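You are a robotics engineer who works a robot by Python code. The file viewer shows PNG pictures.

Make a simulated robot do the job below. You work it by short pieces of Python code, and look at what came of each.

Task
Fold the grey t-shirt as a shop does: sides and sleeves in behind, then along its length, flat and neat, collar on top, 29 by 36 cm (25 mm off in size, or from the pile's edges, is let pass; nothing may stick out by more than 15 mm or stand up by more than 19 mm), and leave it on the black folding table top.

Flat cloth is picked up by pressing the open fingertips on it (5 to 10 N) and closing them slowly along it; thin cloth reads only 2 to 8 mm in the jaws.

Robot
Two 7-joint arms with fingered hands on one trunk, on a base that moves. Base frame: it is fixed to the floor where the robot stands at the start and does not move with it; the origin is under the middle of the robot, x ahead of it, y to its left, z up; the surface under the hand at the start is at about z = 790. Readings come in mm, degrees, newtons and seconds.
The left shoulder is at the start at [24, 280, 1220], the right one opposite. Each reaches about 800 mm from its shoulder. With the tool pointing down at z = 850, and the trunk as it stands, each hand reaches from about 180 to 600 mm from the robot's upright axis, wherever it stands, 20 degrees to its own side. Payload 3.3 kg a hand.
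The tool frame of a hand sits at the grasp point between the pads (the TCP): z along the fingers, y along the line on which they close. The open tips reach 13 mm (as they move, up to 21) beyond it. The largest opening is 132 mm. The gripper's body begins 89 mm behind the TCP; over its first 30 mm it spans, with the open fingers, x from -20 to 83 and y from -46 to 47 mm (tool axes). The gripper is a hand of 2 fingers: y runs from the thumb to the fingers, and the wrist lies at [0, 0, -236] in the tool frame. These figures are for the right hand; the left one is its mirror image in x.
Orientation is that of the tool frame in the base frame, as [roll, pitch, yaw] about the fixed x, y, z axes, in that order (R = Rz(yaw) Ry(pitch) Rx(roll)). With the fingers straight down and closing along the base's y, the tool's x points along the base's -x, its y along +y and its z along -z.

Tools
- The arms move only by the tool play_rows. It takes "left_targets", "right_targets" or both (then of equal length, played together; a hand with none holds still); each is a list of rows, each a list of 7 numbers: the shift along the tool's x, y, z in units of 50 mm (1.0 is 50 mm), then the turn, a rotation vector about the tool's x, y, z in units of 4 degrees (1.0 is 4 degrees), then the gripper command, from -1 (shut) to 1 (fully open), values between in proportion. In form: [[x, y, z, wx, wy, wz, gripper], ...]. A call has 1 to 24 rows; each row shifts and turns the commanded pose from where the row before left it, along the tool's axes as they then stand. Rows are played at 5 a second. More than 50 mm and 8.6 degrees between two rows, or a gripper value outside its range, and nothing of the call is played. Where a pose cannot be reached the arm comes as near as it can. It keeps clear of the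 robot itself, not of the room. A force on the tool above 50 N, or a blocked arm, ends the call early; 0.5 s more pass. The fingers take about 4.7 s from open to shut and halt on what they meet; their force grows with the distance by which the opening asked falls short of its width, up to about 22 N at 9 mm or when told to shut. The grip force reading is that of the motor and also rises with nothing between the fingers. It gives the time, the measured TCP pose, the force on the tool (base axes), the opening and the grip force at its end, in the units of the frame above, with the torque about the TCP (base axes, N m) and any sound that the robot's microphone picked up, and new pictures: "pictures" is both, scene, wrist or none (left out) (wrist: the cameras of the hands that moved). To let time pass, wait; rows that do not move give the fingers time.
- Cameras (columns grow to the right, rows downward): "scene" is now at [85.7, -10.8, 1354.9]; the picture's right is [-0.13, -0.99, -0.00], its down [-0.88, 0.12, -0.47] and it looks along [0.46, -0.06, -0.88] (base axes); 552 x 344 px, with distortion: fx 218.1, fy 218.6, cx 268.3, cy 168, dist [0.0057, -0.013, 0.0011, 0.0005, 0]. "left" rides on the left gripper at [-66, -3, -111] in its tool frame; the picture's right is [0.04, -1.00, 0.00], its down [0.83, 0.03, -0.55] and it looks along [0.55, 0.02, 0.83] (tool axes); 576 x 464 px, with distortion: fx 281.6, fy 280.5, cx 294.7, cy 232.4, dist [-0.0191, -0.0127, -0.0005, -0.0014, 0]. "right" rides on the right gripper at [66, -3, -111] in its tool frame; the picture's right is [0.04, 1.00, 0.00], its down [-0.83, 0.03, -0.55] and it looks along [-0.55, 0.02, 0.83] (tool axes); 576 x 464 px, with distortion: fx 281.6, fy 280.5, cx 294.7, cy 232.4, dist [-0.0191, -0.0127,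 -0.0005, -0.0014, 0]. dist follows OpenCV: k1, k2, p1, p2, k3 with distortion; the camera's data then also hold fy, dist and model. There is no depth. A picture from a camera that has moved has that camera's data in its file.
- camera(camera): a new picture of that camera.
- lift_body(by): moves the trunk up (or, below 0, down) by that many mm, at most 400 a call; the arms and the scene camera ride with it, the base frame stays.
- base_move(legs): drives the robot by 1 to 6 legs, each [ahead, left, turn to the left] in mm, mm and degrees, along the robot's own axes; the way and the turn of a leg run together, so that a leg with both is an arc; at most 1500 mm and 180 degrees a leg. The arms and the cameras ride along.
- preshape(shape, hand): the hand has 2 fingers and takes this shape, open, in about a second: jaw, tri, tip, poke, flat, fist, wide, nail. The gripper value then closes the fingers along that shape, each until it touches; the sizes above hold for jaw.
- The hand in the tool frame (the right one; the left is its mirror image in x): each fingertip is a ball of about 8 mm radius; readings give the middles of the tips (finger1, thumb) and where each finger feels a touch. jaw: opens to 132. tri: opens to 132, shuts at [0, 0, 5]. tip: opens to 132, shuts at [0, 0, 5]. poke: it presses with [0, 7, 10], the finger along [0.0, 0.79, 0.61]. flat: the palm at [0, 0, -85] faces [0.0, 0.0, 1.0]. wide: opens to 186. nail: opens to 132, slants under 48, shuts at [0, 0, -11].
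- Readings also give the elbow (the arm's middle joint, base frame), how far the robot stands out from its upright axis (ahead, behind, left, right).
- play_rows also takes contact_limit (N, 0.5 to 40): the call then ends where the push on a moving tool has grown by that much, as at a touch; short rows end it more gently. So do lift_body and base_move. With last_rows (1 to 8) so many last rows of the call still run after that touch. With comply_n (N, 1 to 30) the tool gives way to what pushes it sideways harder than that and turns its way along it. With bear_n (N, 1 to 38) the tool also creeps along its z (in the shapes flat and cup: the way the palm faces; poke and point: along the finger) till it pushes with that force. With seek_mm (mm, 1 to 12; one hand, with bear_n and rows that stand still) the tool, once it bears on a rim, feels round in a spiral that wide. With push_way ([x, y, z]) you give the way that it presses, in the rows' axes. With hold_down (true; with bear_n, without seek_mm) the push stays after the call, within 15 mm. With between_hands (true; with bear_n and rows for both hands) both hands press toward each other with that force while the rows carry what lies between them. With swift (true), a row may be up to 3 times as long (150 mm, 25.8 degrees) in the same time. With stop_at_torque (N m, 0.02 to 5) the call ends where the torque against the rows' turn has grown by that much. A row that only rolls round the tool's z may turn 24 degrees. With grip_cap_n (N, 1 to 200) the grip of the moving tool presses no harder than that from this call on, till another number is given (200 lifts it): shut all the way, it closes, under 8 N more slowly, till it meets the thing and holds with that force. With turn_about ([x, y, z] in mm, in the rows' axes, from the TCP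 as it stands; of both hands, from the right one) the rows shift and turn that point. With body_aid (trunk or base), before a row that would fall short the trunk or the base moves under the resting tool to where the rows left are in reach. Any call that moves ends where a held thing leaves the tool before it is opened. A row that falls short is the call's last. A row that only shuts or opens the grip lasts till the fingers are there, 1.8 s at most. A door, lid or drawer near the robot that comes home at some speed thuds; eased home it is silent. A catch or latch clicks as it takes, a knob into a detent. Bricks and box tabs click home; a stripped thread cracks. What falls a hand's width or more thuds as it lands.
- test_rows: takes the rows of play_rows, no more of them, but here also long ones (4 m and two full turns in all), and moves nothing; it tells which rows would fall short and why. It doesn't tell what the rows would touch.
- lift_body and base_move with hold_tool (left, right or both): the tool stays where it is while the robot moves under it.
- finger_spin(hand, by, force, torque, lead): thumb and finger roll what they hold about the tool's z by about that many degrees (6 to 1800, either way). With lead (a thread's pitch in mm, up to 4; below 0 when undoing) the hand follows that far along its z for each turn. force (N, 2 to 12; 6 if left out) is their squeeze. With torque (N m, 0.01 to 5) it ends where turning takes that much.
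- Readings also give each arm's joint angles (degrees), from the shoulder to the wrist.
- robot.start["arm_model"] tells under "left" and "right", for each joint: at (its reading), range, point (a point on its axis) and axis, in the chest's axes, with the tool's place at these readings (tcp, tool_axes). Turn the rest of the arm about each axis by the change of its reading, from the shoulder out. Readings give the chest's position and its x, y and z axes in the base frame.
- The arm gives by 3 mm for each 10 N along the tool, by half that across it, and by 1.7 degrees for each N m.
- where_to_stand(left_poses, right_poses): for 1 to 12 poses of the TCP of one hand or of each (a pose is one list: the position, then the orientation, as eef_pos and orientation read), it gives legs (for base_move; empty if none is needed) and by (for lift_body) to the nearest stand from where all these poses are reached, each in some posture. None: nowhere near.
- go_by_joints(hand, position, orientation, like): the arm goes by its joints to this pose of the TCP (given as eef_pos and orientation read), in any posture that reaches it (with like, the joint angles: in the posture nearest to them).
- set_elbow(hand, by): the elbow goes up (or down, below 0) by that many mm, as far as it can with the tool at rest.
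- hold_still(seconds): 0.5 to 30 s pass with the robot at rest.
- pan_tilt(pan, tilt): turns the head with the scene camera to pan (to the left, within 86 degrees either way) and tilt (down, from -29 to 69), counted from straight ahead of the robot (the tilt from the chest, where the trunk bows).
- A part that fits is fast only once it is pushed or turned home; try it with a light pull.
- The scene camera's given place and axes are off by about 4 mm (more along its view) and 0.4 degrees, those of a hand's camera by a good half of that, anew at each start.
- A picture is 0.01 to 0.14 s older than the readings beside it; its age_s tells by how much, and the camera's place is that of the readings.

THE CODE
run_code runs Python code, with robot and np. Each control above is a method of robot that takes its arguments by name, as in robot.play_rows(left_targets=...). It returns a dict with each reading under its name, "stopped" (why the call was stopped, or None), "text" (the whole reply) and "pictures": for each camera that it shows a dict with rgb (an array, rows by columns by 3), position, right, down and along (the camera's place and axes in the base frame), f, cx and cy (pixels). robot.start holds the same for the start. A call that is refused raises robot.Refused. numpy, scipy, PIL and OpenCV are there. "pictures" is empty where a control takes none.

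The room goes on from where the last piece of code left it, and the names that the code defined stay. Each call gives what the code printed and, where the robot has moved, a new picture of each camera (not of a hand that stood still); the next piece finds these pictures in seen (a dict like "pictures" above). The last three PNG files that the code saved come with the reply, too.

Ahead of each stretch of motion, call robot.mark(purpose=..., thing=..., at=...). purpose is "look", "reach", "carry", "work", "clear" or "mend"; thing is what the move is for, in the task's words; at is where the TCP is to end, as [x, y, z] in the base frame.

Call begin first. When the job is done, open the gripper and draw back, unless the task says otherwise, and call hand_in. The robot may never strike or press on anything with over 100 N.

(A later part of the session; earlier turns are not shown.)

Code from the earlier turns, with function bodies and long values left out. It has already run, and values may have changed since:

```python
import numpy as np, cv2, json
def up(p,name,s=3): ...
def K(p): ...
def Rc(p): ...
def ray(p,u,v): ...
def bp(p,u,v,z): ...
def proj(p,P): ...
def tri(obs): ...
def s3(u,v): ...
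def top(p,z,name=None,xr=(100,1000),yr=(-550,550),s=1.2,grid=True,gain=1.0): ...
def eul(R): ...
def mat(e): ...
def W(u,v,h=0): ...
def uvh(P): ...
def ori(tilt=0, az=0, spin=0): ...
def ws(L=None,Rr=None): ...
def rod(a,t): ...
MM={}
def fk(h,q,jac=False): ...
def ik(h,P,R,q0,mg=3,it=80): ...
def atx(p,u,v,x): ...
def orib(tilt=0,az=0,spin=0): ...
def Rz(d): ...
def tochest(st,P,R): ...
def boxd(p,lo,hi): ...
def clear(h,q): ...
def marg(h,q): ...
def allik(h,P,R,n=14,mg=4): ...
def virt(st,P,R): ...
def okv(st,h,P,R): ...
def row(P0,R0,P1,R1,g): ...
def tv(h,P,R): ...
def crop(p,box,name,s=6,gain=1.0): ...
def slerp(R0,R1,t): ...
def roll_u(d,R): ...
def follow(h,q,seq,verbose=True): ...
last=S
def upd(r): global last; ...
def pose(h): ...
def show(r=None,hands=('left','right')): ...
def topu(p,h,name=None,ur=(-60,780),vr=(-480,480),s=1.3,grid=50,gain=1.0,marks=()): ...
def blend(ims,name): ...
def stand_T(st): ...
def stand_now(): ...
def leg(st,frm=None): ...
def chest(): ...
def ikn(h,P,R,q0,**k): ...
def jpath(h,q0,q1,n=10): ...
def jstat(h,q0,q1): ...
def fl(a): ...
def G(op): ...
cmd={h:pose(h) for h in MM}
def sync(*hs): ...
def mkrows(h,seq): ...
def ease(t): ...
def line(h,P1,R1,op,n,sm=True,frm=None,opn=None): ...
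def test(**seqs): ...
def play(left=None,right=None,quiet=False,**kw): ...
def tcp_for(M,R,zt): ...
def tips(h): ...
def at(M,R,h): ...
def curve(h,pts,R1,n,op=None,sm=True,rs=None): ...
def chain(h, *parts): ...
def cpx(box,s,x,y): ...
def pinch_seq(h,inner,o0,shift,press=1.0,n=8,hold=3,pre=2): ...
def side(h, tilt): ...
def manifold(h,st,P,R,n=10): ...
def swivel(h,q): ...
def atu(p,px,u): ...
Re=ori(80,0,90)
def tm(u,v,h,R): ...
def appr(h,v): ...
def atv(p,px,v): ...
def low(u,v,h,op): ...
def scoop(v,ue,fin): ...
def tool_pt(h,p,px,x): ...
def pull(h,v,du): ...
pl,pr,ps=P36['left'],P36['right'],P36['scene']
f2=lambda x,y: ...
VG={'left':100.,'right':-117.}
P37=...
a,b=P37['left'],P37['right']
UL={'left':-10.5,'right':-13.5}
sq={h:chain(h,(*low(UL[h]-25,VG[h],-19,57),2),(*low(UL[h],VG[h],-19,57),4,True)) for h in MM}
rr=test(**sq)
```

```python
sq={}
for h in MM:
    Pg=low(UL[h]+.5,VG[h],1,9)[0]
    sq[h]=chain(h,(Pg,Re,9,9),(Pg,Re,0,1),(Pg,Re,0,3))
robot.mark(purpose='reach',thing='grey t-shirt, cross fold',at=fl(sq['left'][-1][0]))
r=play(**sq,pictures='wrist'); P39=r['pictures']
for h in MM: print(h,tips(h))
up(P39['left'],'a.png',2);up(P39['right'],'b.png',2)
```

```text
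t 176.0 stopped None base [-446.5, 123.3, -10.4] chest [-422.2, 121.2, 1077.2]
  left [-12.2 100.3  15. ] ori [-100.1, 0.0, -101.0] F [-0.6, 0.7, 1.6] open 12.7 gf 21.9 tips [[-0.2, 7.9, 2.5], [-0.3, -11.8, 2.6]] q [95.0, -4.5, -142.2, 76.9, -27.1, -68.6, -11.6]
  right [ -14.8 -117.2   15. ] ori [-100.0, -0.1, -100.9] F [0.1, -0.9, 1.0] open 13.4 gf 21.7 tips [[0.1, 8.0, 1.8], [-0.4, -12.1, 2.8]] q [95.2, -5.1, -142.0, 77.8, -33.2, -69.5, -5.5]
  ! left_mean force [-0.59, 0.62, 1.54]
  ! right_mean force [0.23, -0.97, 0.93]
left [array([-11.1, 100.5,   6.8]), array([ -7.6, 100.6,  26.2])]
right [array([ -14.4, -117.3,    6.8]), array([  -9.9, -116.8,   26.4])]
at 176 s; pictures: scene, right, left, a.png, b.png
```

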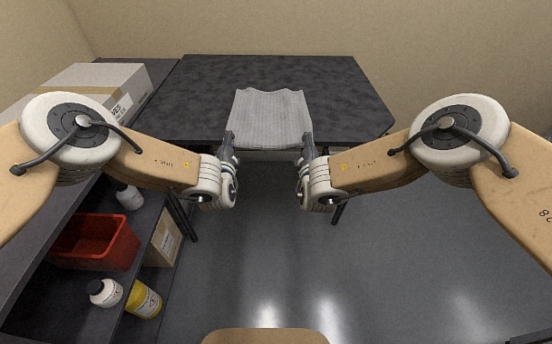

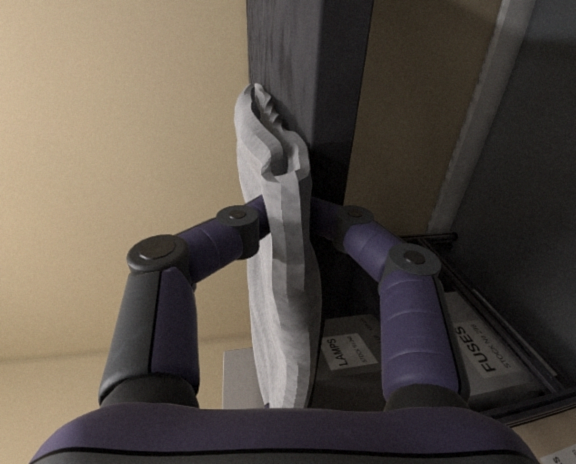

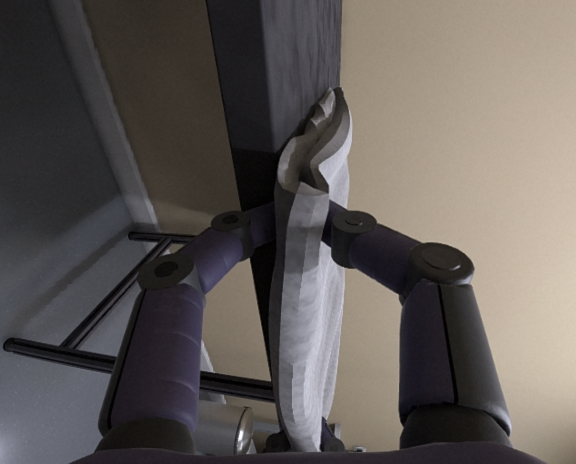

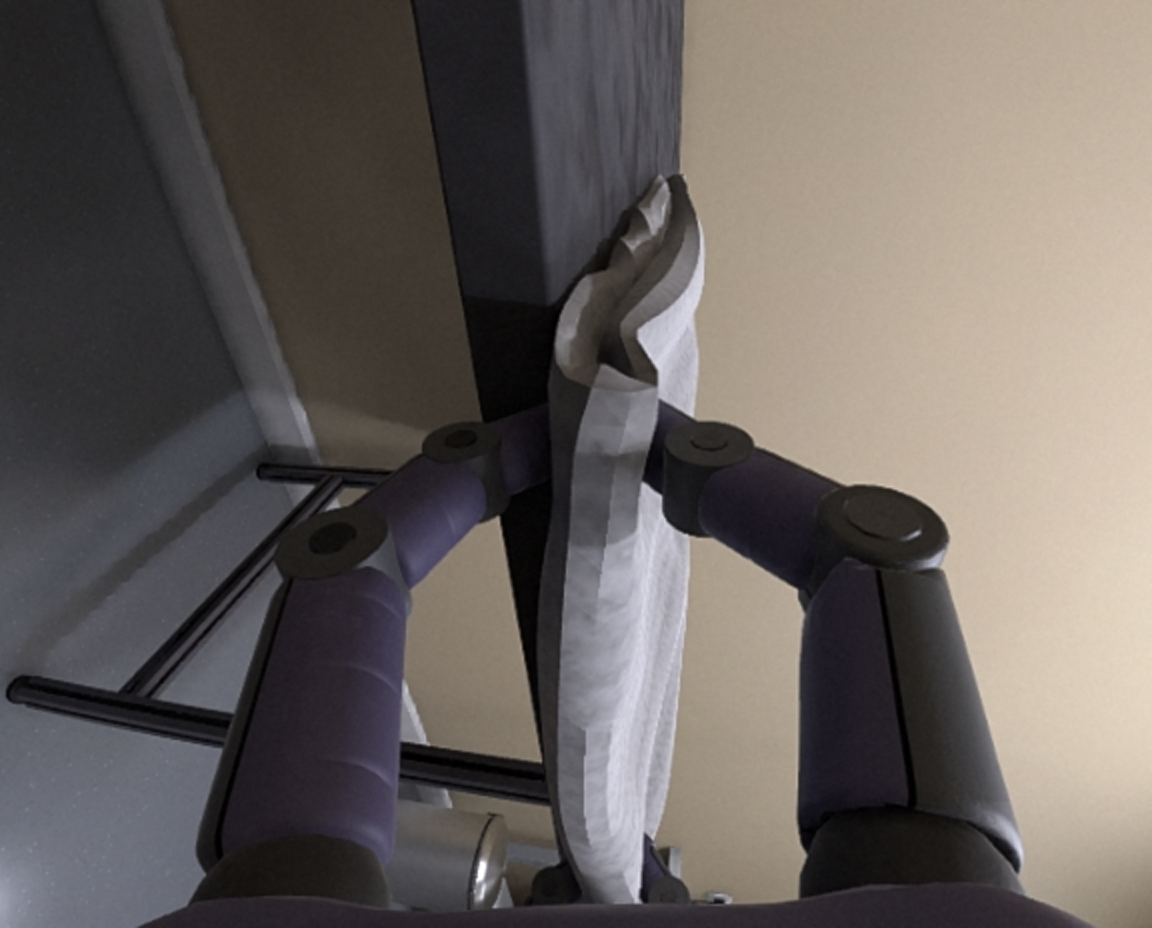

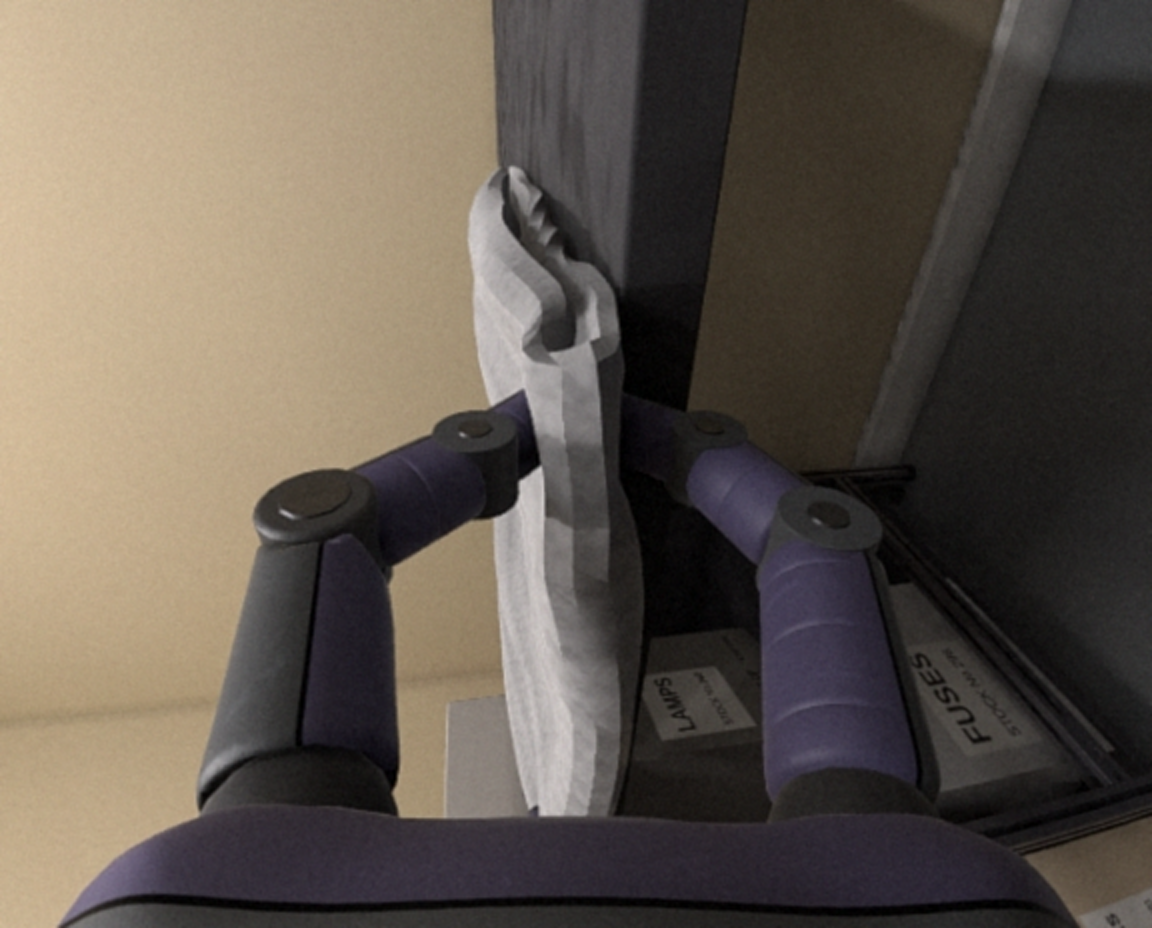

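```python
sq={h:curve(h,[W(-28,VG[h],100),W(-50,VG[h],200),W(-85,VG[h],282),W(-128,VG[h],306),W(-158,VG[h],288),W(-160,VG[h],255)],side(h,38),24,op=0,rs=lambda s:s**1.0) for h in MM}
print([round(np.linalg.norm(sq['left'][i+1][0]-sq['left'][i][0])) for i in range(23)])
rr=test(**sq)
if 'every row' in rr['text']:
    robot.mark(purpose='work',thing='grey t-shirt, turn the pile collar up',at=fl(sq['left'][-1][0]))
    r=play(**sq,pictures='both'); P40=r['pictures']
    up(P40['scene'],'a.png',2);up(P40['left'],'b.png',2);up(P40['right'],'c.png',2)
```

```text
[10, 12, 14, 16, 17, 18, 19, 20, 21, 21, 21, 21, 21, 21, 21, 21, 19, 17, 16, 14, 12, 10, 8]
every row is in reach
left fingertips at the last pose, as now bent (base frame): [[58.0, 141.0, 1033.0], [74.0, 138.0, 1045.0]]
right fingertips at the last pose, as now bent (base frame): [[16.0, -72.0, 1034.0], [33.0, -75.0, 1045.0]]
t 183.2 stopped None base [-446.5, 123.3, -10.4] chest [-423.0, 121.3, 1077.1]
  left [-159.6   99.4  255.9] ori [-142.0, 0.1, -100.9] F [-1.1, -0.3, -0.4] open 11.5 gf 21.3 tips [[0.4, 9.0, 2.5], [0.0, -11.3, 2.8]] q [145.0, 8.2, -108.3, 99.0, -71.5, 9.8, -0.1]
  right [-159.3 -117.6  254.8] ori [-142.0, 0.2, -101.0] F [0.0, -0.4, -0.1] open 12.0 gf 21.6 tips [[-0.3, 9.8, 2.7], [-0.2, -11.4, 2.9]] q [145.4, 8.8, -108.8, 100.2, -71.6, 9.9, 1.4]
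at 183 s; pictures: scene, right, left, a.png, b.png, c.png
```

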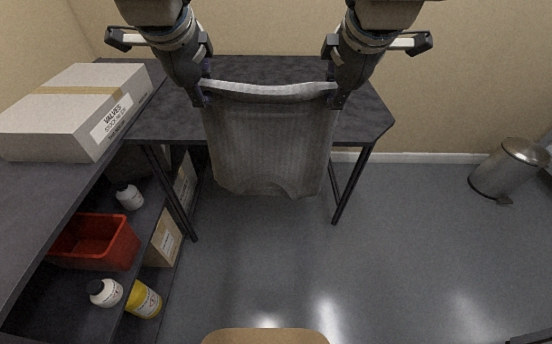

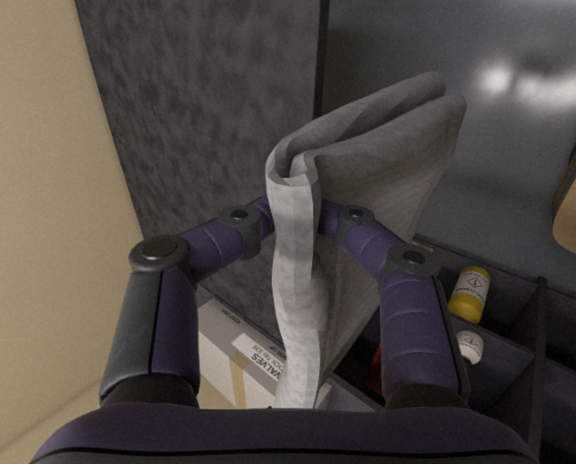

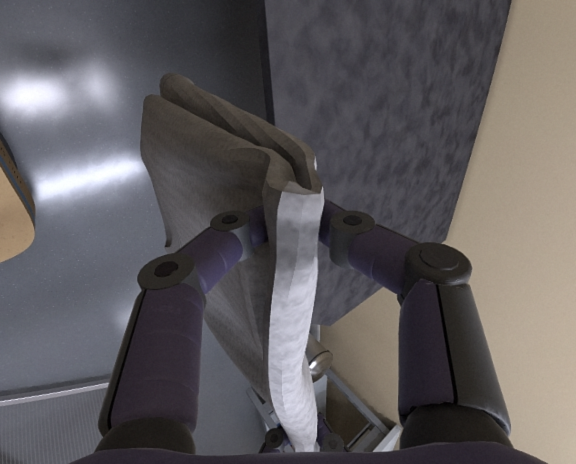

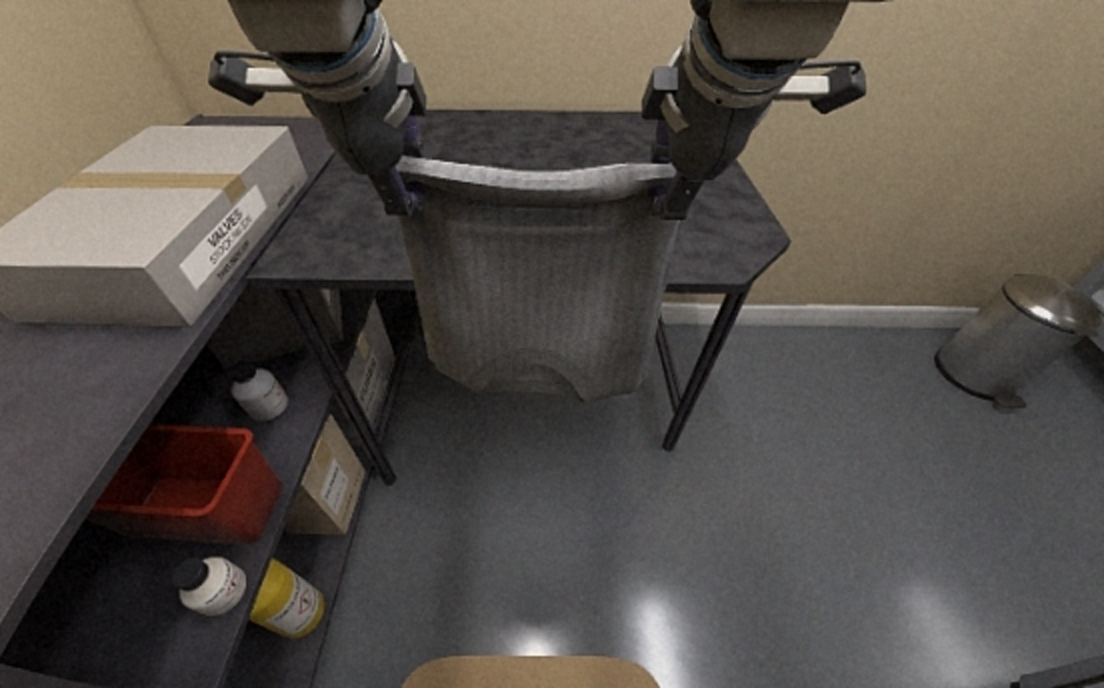

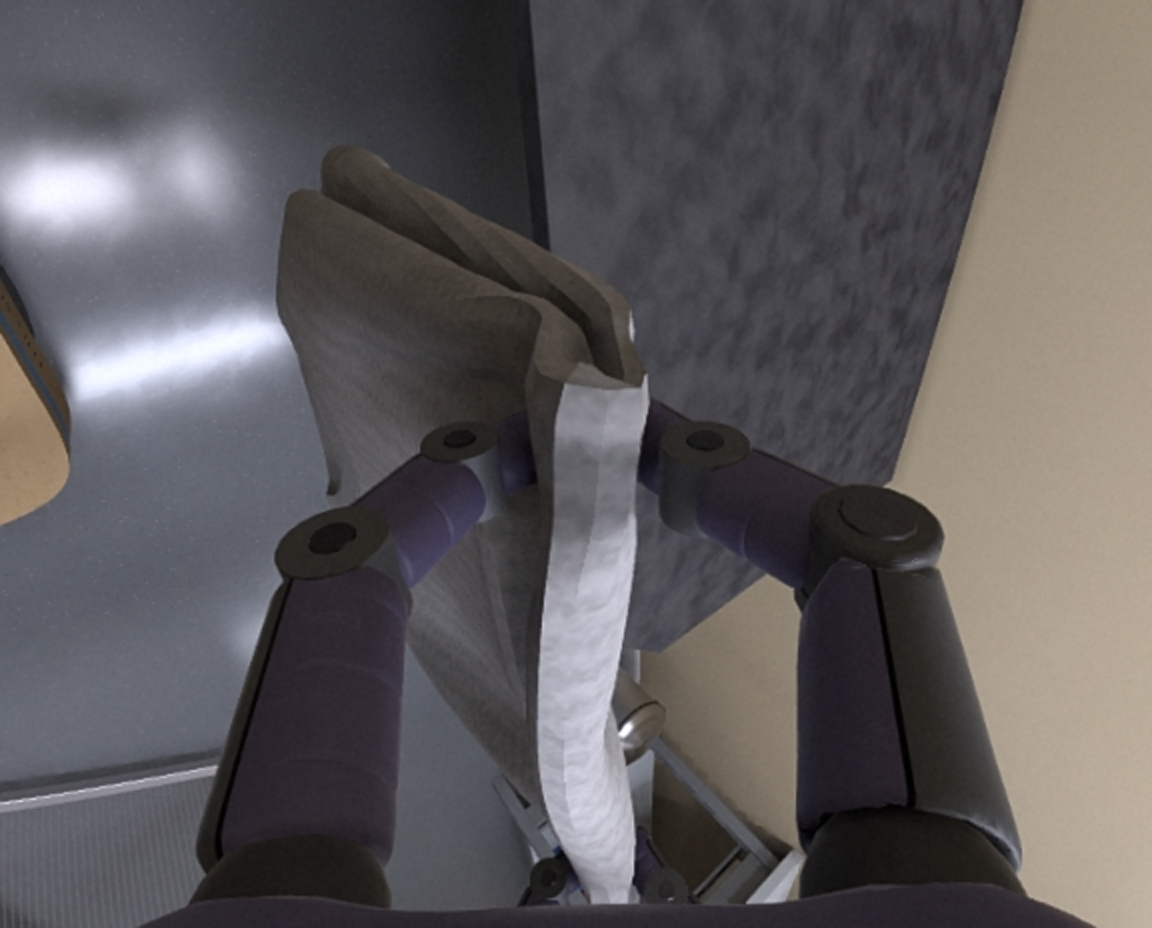

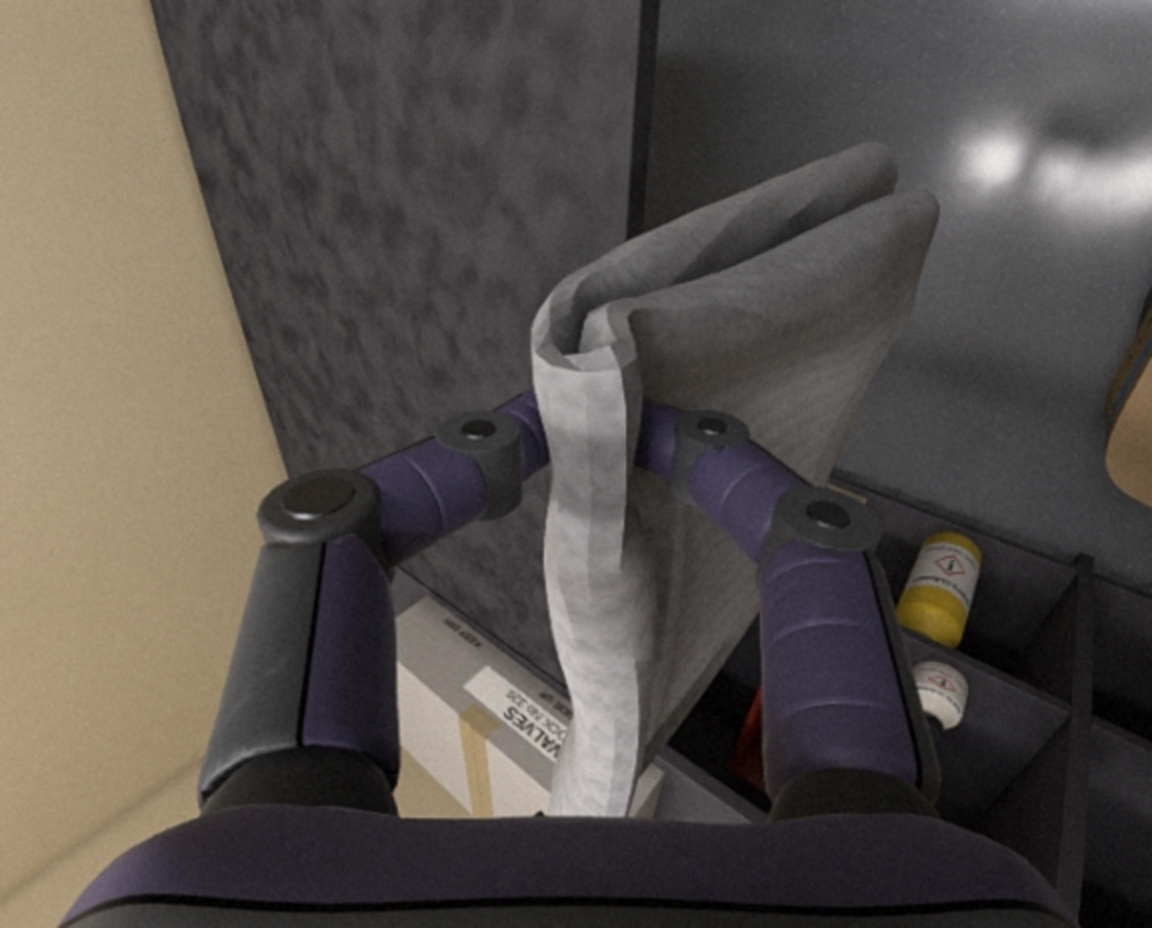

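```python
print({h:MM[h]['rg'] for h in MM})
st=stand_now()
for dz in (-60,-100,-142,-190):
  for ug,hg in ((325,65),(300,110),(240,60)):
    res=[]
    for h in MM:
        s=(-145,-10,0.5,dz);q=np.array([127.4,-6.9,-129.7,62.8,-69.1,53.3,-24.7]);best=None
        for t in range(5,-60,-3):
            p,r_=tochest(s,W(ug,VG[h],hg),side(h,t));q2,e,pts=ik(h,p,r_,q,mg=2)
            if e>1.5: break
            q=q2;best=t
        res.append((best,q.round()))
    print(dz,ug,hg,res)
print({k:v for k,v in last.items() if k not in('pictures','text')})
```

```text
{'left': array([[ -66.,  170.],
       [ -23.,  147.],
       [-147.,  147.],
       [   2.,  144.],
       [ -84.,   84.],
       [-115.,  115.],
       [-172.,  172.]]), 'right': array([[ -66.,  170.],
       [ -23.,  147.],
       [-147.,  147.],
       [   2.,  144.],
       [ -84.,   84.],
       [-115.,  115.],
       [-172.,  172.]])}
-60 325 65 [(-7, array([ 104.,  -13., -138.,   46.,  -61.,   49.,  -27.])), (-10, array([ 103.,  -15., -145.,   40.,  -60.,   58.,  -28.]))]
-60 300 110 [(-13, array([ 110.,  -15., -141.,   46.,  -65.,   61.,  -30.])), (-13, array([ 110.,  -13., -139.,   49.,  -66.,   59.,  -29.]))]
-60 240 60 [(-25, array([ 103.,  -14., -142.,   49.,  -66.,   65.,  -30.])), (-25, array([ 103.,  -12., -139.,   51.,  -66.,   62.,  -29.]))]
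-100 325 65 [(-10, array([ 108.,  -17., -145.,   39.,  -65.,   62.,  -32.])), (-10, array([ 110.,  -15., -143.,   43.,  -63.,   60.,  -29.]))]
-100 300 110 [(-13, array([ 116.,  -15., -142.,   48.,  -68.,   66.,  -31.])), (-13, array([ 117.,  -13., -140.,   50.,  -69.,   63.,  -31.]))]
-100 240 60 [(-25, array([ 110.,  -13., -139.,   53.,  -69.,   66.,  -30.])), (-28, array([ 109.,  -15., -145.,   51.,  -66.,   73.,  -30.]))]
-142 325 65 [(-10, array([ 116.,  -17., -145.,   43.,  -66.,   66.,  -32.])), (-10, array([ 116.,  -15., -144.,   45.,  -65.,   65.,  -30.]))]
-142 300 110 [(-13, array([ 124.,  -16., -145.,   50.,  -66.,   72.,  -30.])), (-13, array([ 123.,  -15., -143.,   49.,  -70.,   71.,  -33.]))]
-142 240 60 [(-25, array([ 117.,  -13., -139.,   56.,  -72.,   71.,  -32.])), (-28, array([ 117.,  -14., -145.,   56.,  -64.,   77.,  -28.]))]
-190 325 65 [(-7, array([ 125.,  -14., -141.,   49.,  -68.,   65.,  -31.])), (-7, array([ 125.,  -12., -138.,   51.,  -70.,   62.,  -31.]))]
-190 300 110 [(-10, array([ 131.,  -16., -144.,   51.,  -71.,   75.,  -35.])), (-10, array([ 131.,  -14., -142.,   52.,  -73.,   73.,  -34.]))]
-190 240 60 [(-25, array([ 125.,  -15., -143.,   57.,  -73.,   80.,  -35.])), (-25, array([ 125.,  -13., -141.,   58.,  -74.,   77.,  -34.]))]
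{'stopped': None, 'clock': 183.2, 'left_eef_pos': [62.1, 139.8, 1040.9], 'left_orientation': [-142.0, 0.1, -100.9], 'left_ft_force': [-1.1, -0.3, -0.4], 'left_ft_torque': [0.02, -0.13, 0.07], 'left_opening': 11.5, 'left_grasp_force': 21.3, 'left_shape': 'jaw', 'left_fingertips': [[0.4, 9.0, 2.5], [0.0, -11.3, 2.8]], 'left_joint angles': [145.0, 8.2, -108.3, 99.0, -71.5, 9.8, -0.1], 'left_elbow': [-167.0, 375.0, 1298.0], 'right_eef_pos': [21.3, -73.3, 1039.8], 'right_orientation': [-142.0, 0.2, -101.0], 'right_ft_force': [0.0, -0.4, -0.1], 'right_ft_torque': [0.1, 0.05, 0.06], 'right_opening': 12.0, 'right_grasp_force': 21.6, 'right_shape': 'jaw', 'right_fingertips': [[-0.3, 9.8, 2.7], [-0.2, -11.4, 2.9]], 'right_joint angles': [145.4, 8.8, -108.8, 100.2, -71.6, 9.9, 1.4], 'right_elbow': [-275.0, -209.0, 1299.0], "left joints allow a turn about the tool's z of": [190.0, -170.0], "right joints allow a turn about the tool's z of": [170.0, -190.0], 'trunk travel left (down, up)': [-359.0, 402.0], 'robot x, y, heading': [-446.5, 123.3, -10.4], 'stands out': [520.0, 310.0, 350.0, 360.0], 'chest position': [-423.0, 121.3, 1077.1], 'chest axes': [[0.9809, -0.1792, -0.0757], [0.1798, 0.9837, 0.0], [0.0744, -0.0136, 0.9971]], 'head pan, tilt': [0.0, 46.9]}
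at 183 s; pictures: none, as the robot has not moved
```

```python
st=stand_now()
robot.mark(purpose='carry',thing='grey t-shirt, back onto the table collar up',at=fl(W(140,100,255)))
r=upd(robot.base_move(legs=[leg((st[0]+300,-10,0.5,0))])); sync(); show(); print(stand_now())
P41={c:robot.camera(camera=c)['pictures'][c] for c in ('scene','left','right')}
up(P41['scene'],'a.png',2);up(P41['left'],'b.png',2);up(P41['right'],'c.png',2)
```

```text
t 186.5 stopped None base [-150.4, 71.4, -10.2] chest [-132.6, 67.9, 1077.1]
  left [136.4 101.2 255.5] ori [-142.0, 0.1, -101.1] F [-0.6, 0.1, 0.2] open 11.5 gf 22.1 tips [[0.4, 9.0, 2.5], [0.0, -11.3, 2.8]] q [144.9, 8.4, -108.4, 99.1, -71.5, 9.7, -0.2]
  right [ 135.5 -116.4  255.4] ori [-142.0, 0.2, -101.2] F [0.5, -0.4, -0.2] open 12.0 gf 22.2 tips [[-0.3, 9.8, 2.7], [-0.2, -11.4, 2.9]] q [145.5, 8.8, -108.8, 100.1, -71.6, 9.9, 1.4]
(np.float64(-355.3106022424334), np.float64(-7.930695689489155), np.float64(0.7000000000000011), -142.20000000000005)
at 187 s; pictures: scene, right, left, a.png, b.png, c.png
```

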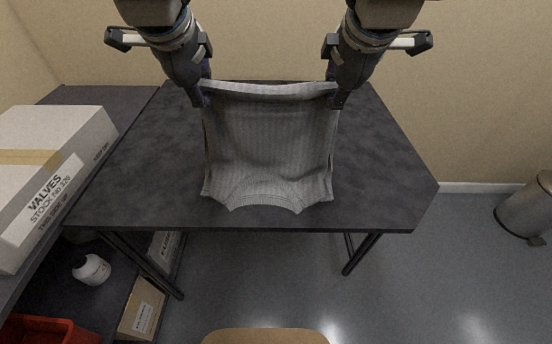

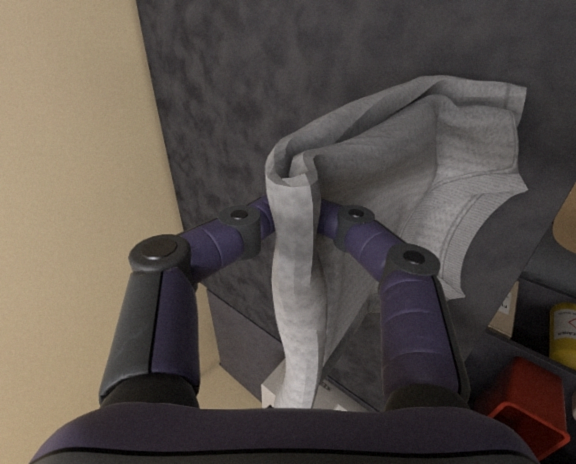

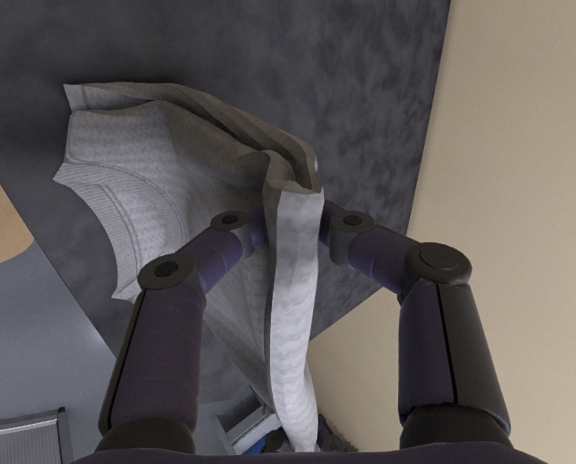

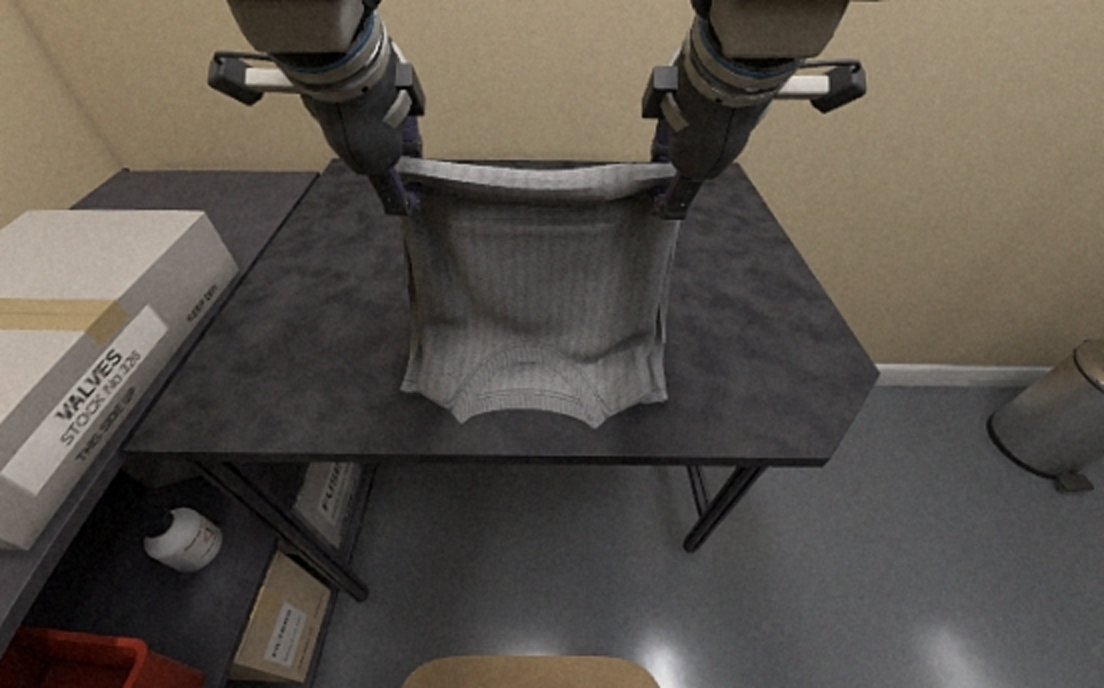

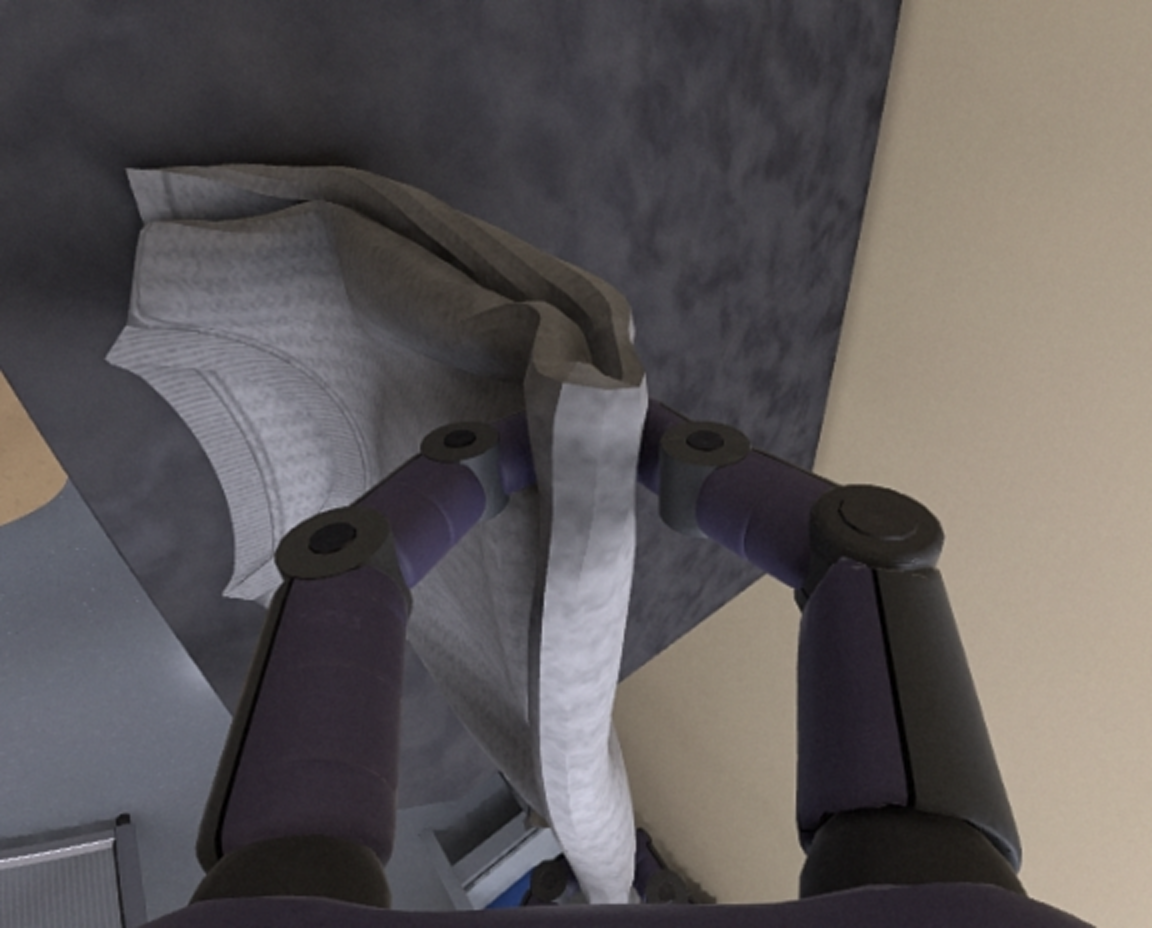

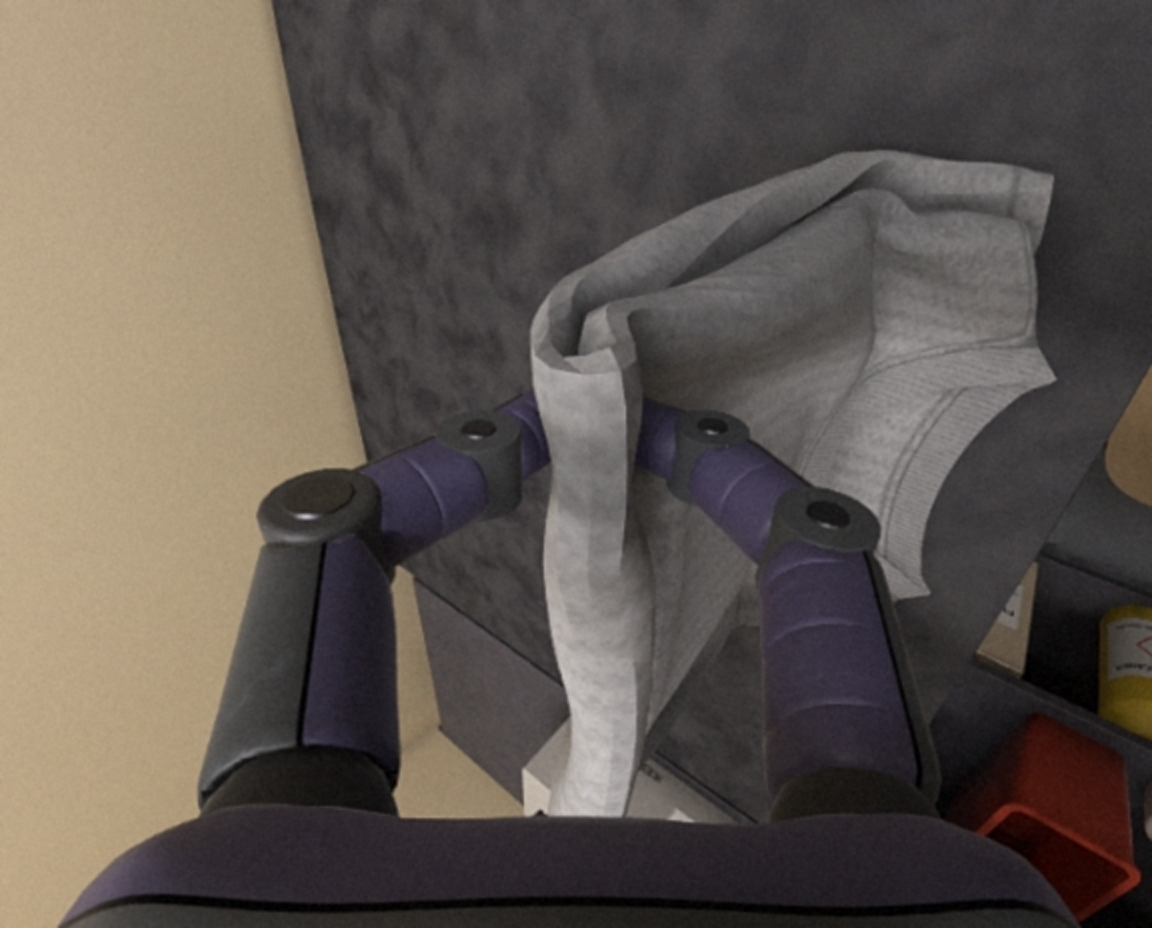

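```python
a,b,s_=P41['left'],P41['right'],P41['scene']
for nm,o in (('neck L',[(a,*f2(106,358)),(b,*f2(929,595)),(s_,*f2(462,424))]),('neck R',[(a,*f2(223,595)),(b,*f2(1056,380)),(s_,*f2(596,429))]),('hem L',[(a,*f2(126,168)),(s_,*f2(400,390))]),('hem R',[(b,*f2(1053,174)),(s_,*f2(668,400))])):
    X,e=tri(o);print(nm,uvh(X),e)
print('edge',uvh(bp(a,*f2(66,475),790)),uvh(bp(b,*f2(1085,460),790)))
robot.mark(purpose='carry',thing='grey t-shirt, back onto the table collar up',at=fl(cmd['left'][0]))
r=upd(robot.base_move(legs=[leg((-150,-8,0.5,0))],hold_tool='both')); sync(); show(); print(stand_now()); print(r['text'][:300])
```

```text
neck L [38.9 78.9  1.3] [array([-1.1, -5.2]), array([4.4, 1.2]), array([ 1.7, -1.8])]
neck R [ 33.1 -77.3   3.1] [array([-1.3, -3.8]), array([6. , 0.4]), array([ 1.2, -2.2])]
hem L [ 75.1 157.1  14.5] [array([-4.9, -4.2]), array([ 1.7, -0.8])]
hem R [  73.3 -166.1   -3.2] [array([ 1.7, -1.6]), array([-0.6, -0.3])]
edge [-0.8 24.6  5. ] [ 10.4 -41.5   5. ]
t 190.3 stopped None base [-19.1, 45.4, -10.8] chest [0.8, 41.4, 1077.0]
  left [134.6 101.7 255.5] ori [-141.9, 0.1, -101.2] F [-0.9, 0.2, -0.4] open 11.5 gf 22.2 tips [[0.4, 9.0, 2.5], [0.0, -11.3, 2.8]] q [155.8, 11.3, -92.5, 129.5, -76.4, 18.8, 29.5]
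  right [ 134.  -115.9  255.6] ori [-142.0, 0.2, -101.3] F [0.4, -0.1, -0.4] open 12.0 gf 22.0 tips [[-0.3, 9.8, 2.7], [-0.2, -11.4, 2.9]] q [156.3, 10.8, -92.6, 129.3, -76.4, 19.4, 30.9]
(np.float64(-221.46294174765316), np.float64(-8.63339055502397), np.float64(0.09999999999999964), -142.29999999999995)
clock: 190.3
left_eef_pos: [351.4, 86.4, 1040.5]
left_orientation: [-141.9, 0.1, -101.2]
left_ft_force: [-0.9, 0.2, -0.4]
left_ft_torque: [-0.06, -0.12, 0.01]
left_opening: 11.5
left_grasp_force: 22.2
left_shape: jaw
left_fingertips: [[0.4, 9.0, 2.5], [0.0, -11.3, 2.8]]
left_joint angles: [155.8, 11
at 190 s; pictures: scene
```

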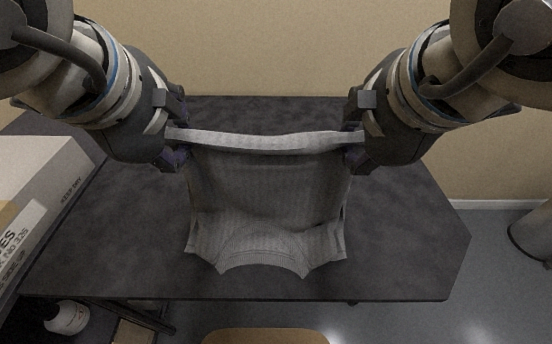

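```python
print(r['text'][-900:])
P42={c:robot.camera(camera=c)['pictures'][c] for c in ('scene','left','right')}
crop(P42['scene'],(160,110,380,310),'a.png',5,1.3);up(P42['left'],'b.png',2);up(P42['right'],'c.png',2)
for hh in (5,15,25):
    print(hh,[uvh(bp(p,*f2(*q),785+hh)) for p,q in ((a,(126,168)),(a,(143,224)),(a,(106,358)),(b,(1053,174)),(b,(1030,228)),(b,(1056,380)))])
```

```text
6, -0.12, 0.01]
left_opening: 11.5
left_grasp_force: 22.2
left_shape: jaw
left_fingertips: [[0.4, 9.0, 2.5], [0.0, -11.3, 2.8]]
left_joint angles: [155.8, 11.3, -92.5, 129.5, -76.4, 18.8, 29.5]
left_elbow: [211.0, 317.0, 1332.0]
right_eef_pos: [309.7, -127.2, 1040.6]
right_orientation: [-142.0, 0.2, -101.3]
right_ft_force: [0.4, -0.1, -0.4]
right_ft_torque: [0.06, 0.05, 0.03]
right_opening: 12.0
right_grasp_force: 22.0
right_shape: jaw
right_fingertips: [[-0.3, 9.8, 2.7], [-0.2, -11.4, 2.9]]
right_joint angles: [156.3, 10.8, -92.6, 129.3, -76.4, 19.4, 30.9]
right_elbow: [95.0, -289.0, 1334.0]
trunk travel left (down, up): [-359.0, 402.0]
robot x, y, heading: [-19.1, 45.4, -10.8]
stands out: [380.0, 290.0, 370.0, 370.0]
chest position: [0.8, 41.4, 1077.0]
chest axes: [[0.9801, -0.1839, -0.0747], [0.1844, 0.9829, 0.0], [0.0735, -0.0138, 0.9972]]
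head pan, tilt: [0.0, 46.9]
cut short: leg 1
5 [array([ 77.6, 153.1,   5. ]), array([ 75.3, 129.7,   5. ]), array([38.1, 75. ,  5. ]), array([  74. , -165.1,    5. ]), array([  74.5, -142. ,    5. ]), array([ 38. , -76.8,   5. ])]
15 [array([ 77.4, 153.5,  15. ]), array([ 75.2, 130.9,  15. ]), array([39. , 77.8, 15. ]), array([  73.9, -165.6,   15. ]), array([  74.4, -143.2,   15. ]), array([ 38.9, -79.9,  15. ])]
25 [array([ 77.1, 154. ,  25. ]), array([ 75., 132.,  25.]), array([40. , 80.5, 25. ]), array([  73.7, -166.1,   25. ]), array([  74.2, -144.4,   25. ]), array([ 39.8, -83. ,  25. ])]
at 191 s; pictures: a.png, b.png, c.png
```

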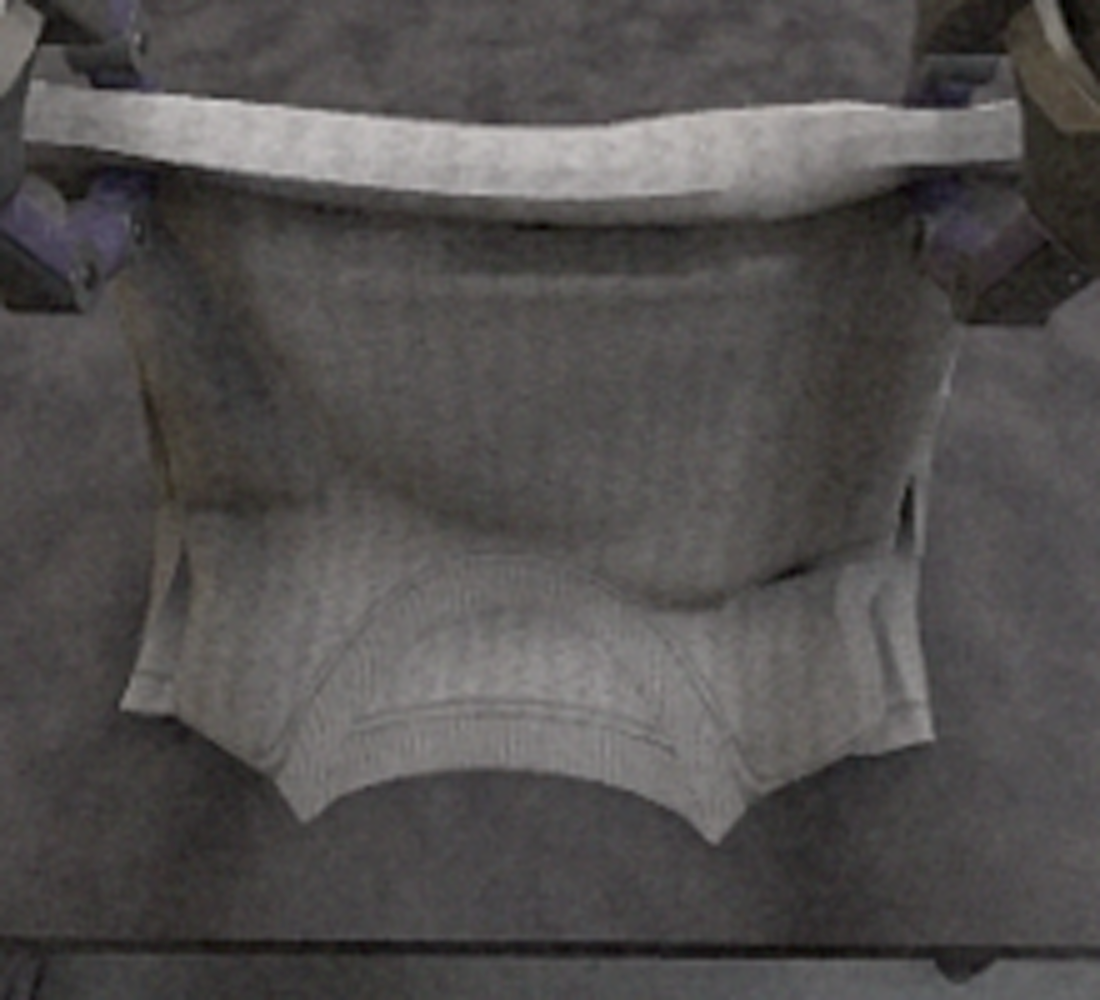

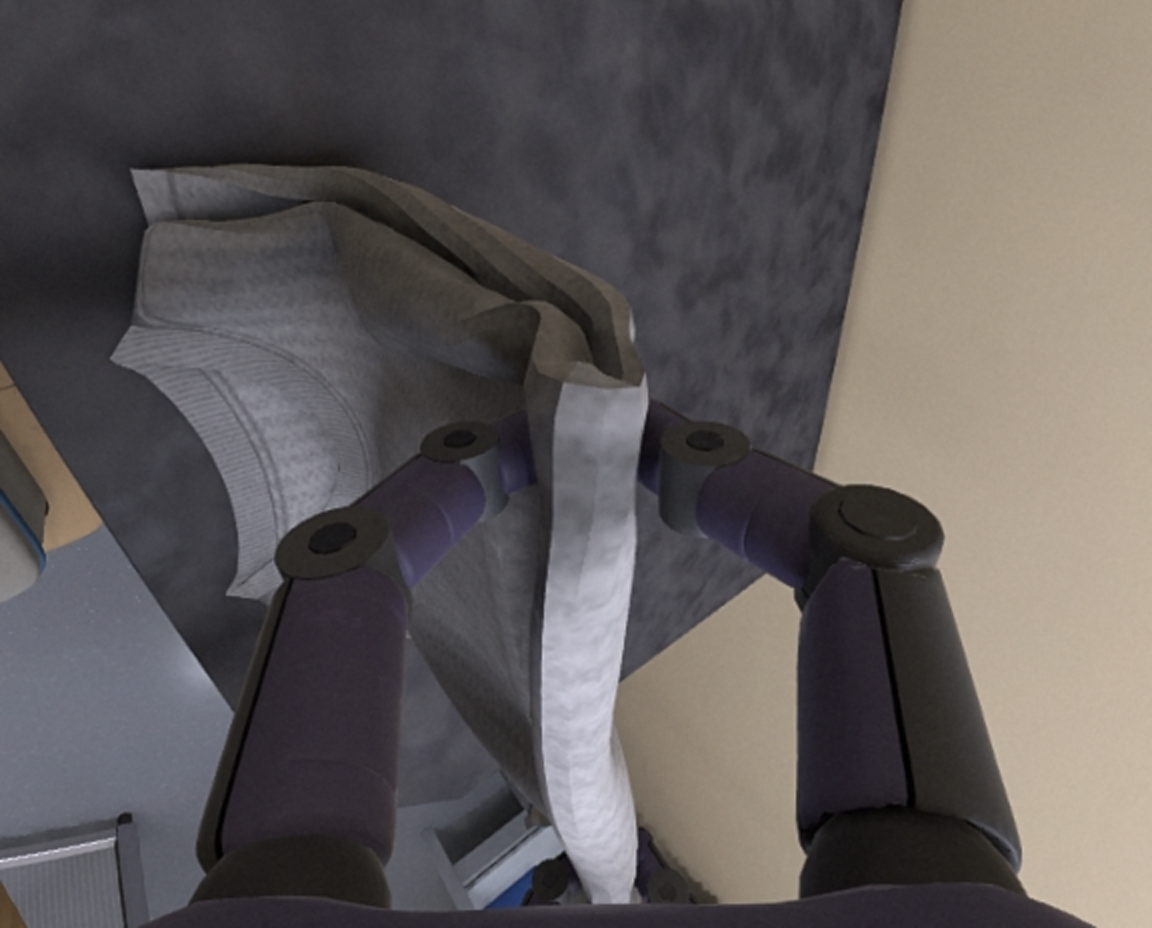

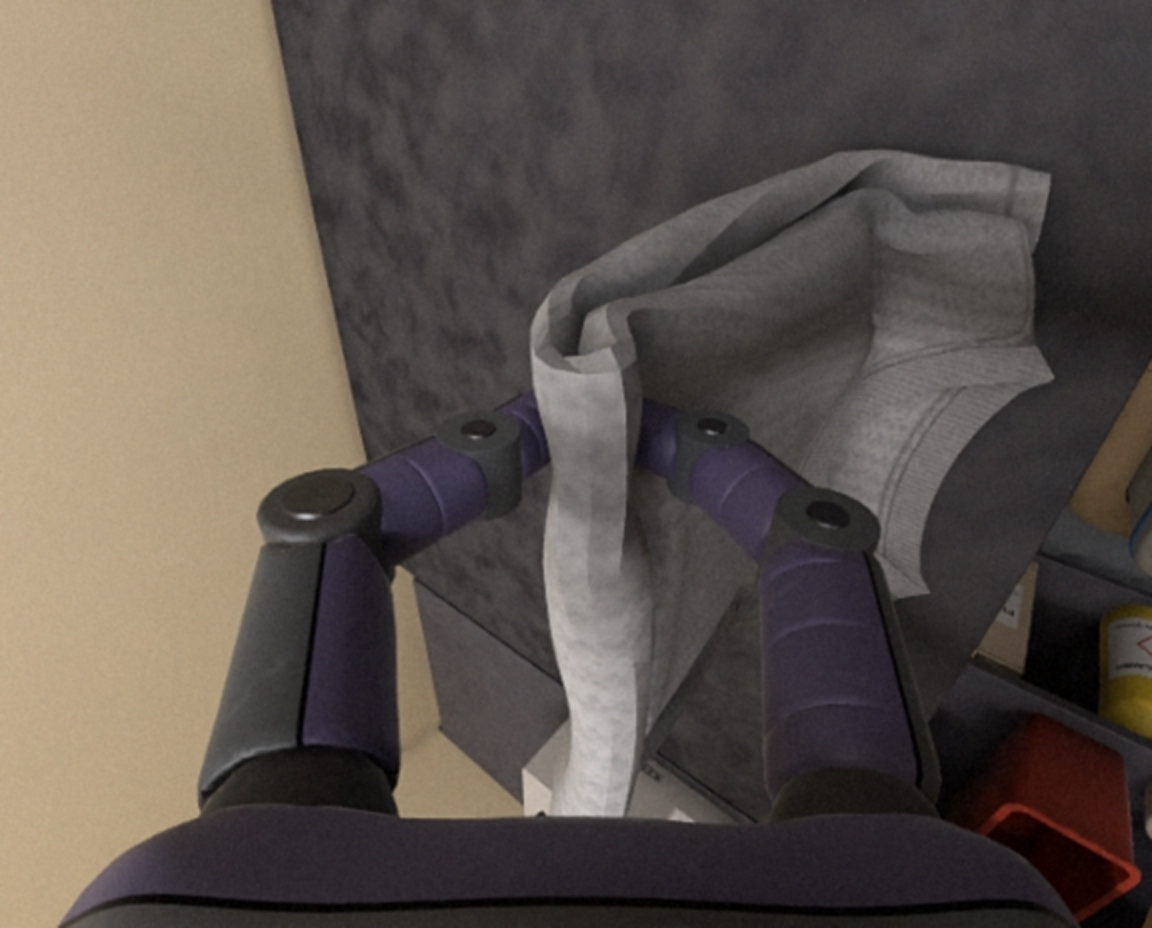

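```python
for hh in (-40,-55):
    print(hh,[uvh(bp(p,*f2(*q),785+hh)) for p,q in ((P40['left'],(345,147)),(P40['left'],(300,190)),(P40['right'],(875,143)),(P40['right'],(920,190)))])
crop(P40['scene'],(190,120,350,215),'a.png',7,1.8)
crop(P42['left'],(50,65,230,175),'b.png',6.5,1.5)
crop(P42['right'],(350,55,540,165),'c.png',6.2,1.5)
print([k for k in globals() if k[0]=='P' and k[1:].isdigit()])
```

```text
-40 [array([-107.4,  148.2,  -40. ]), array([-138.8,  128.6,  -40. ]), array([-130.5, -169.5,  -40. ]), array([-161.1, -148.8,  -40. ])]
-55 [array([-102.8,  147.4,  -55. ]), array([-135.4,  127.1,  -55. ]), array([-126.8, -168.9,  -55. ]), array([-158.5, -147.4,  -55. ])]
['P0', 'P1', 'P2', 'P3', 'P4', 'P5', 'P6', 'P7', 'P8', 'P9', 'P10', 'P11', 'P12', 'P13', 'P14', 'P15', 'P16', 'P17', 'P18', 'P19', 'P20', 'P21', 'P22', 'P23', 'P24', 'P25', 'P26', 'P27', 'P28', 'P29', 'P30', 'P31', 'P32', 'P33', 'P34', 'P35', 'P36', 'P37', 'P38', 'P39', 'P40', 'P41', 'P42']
at 191 s; pictures: a.png, b.png, c.png
```

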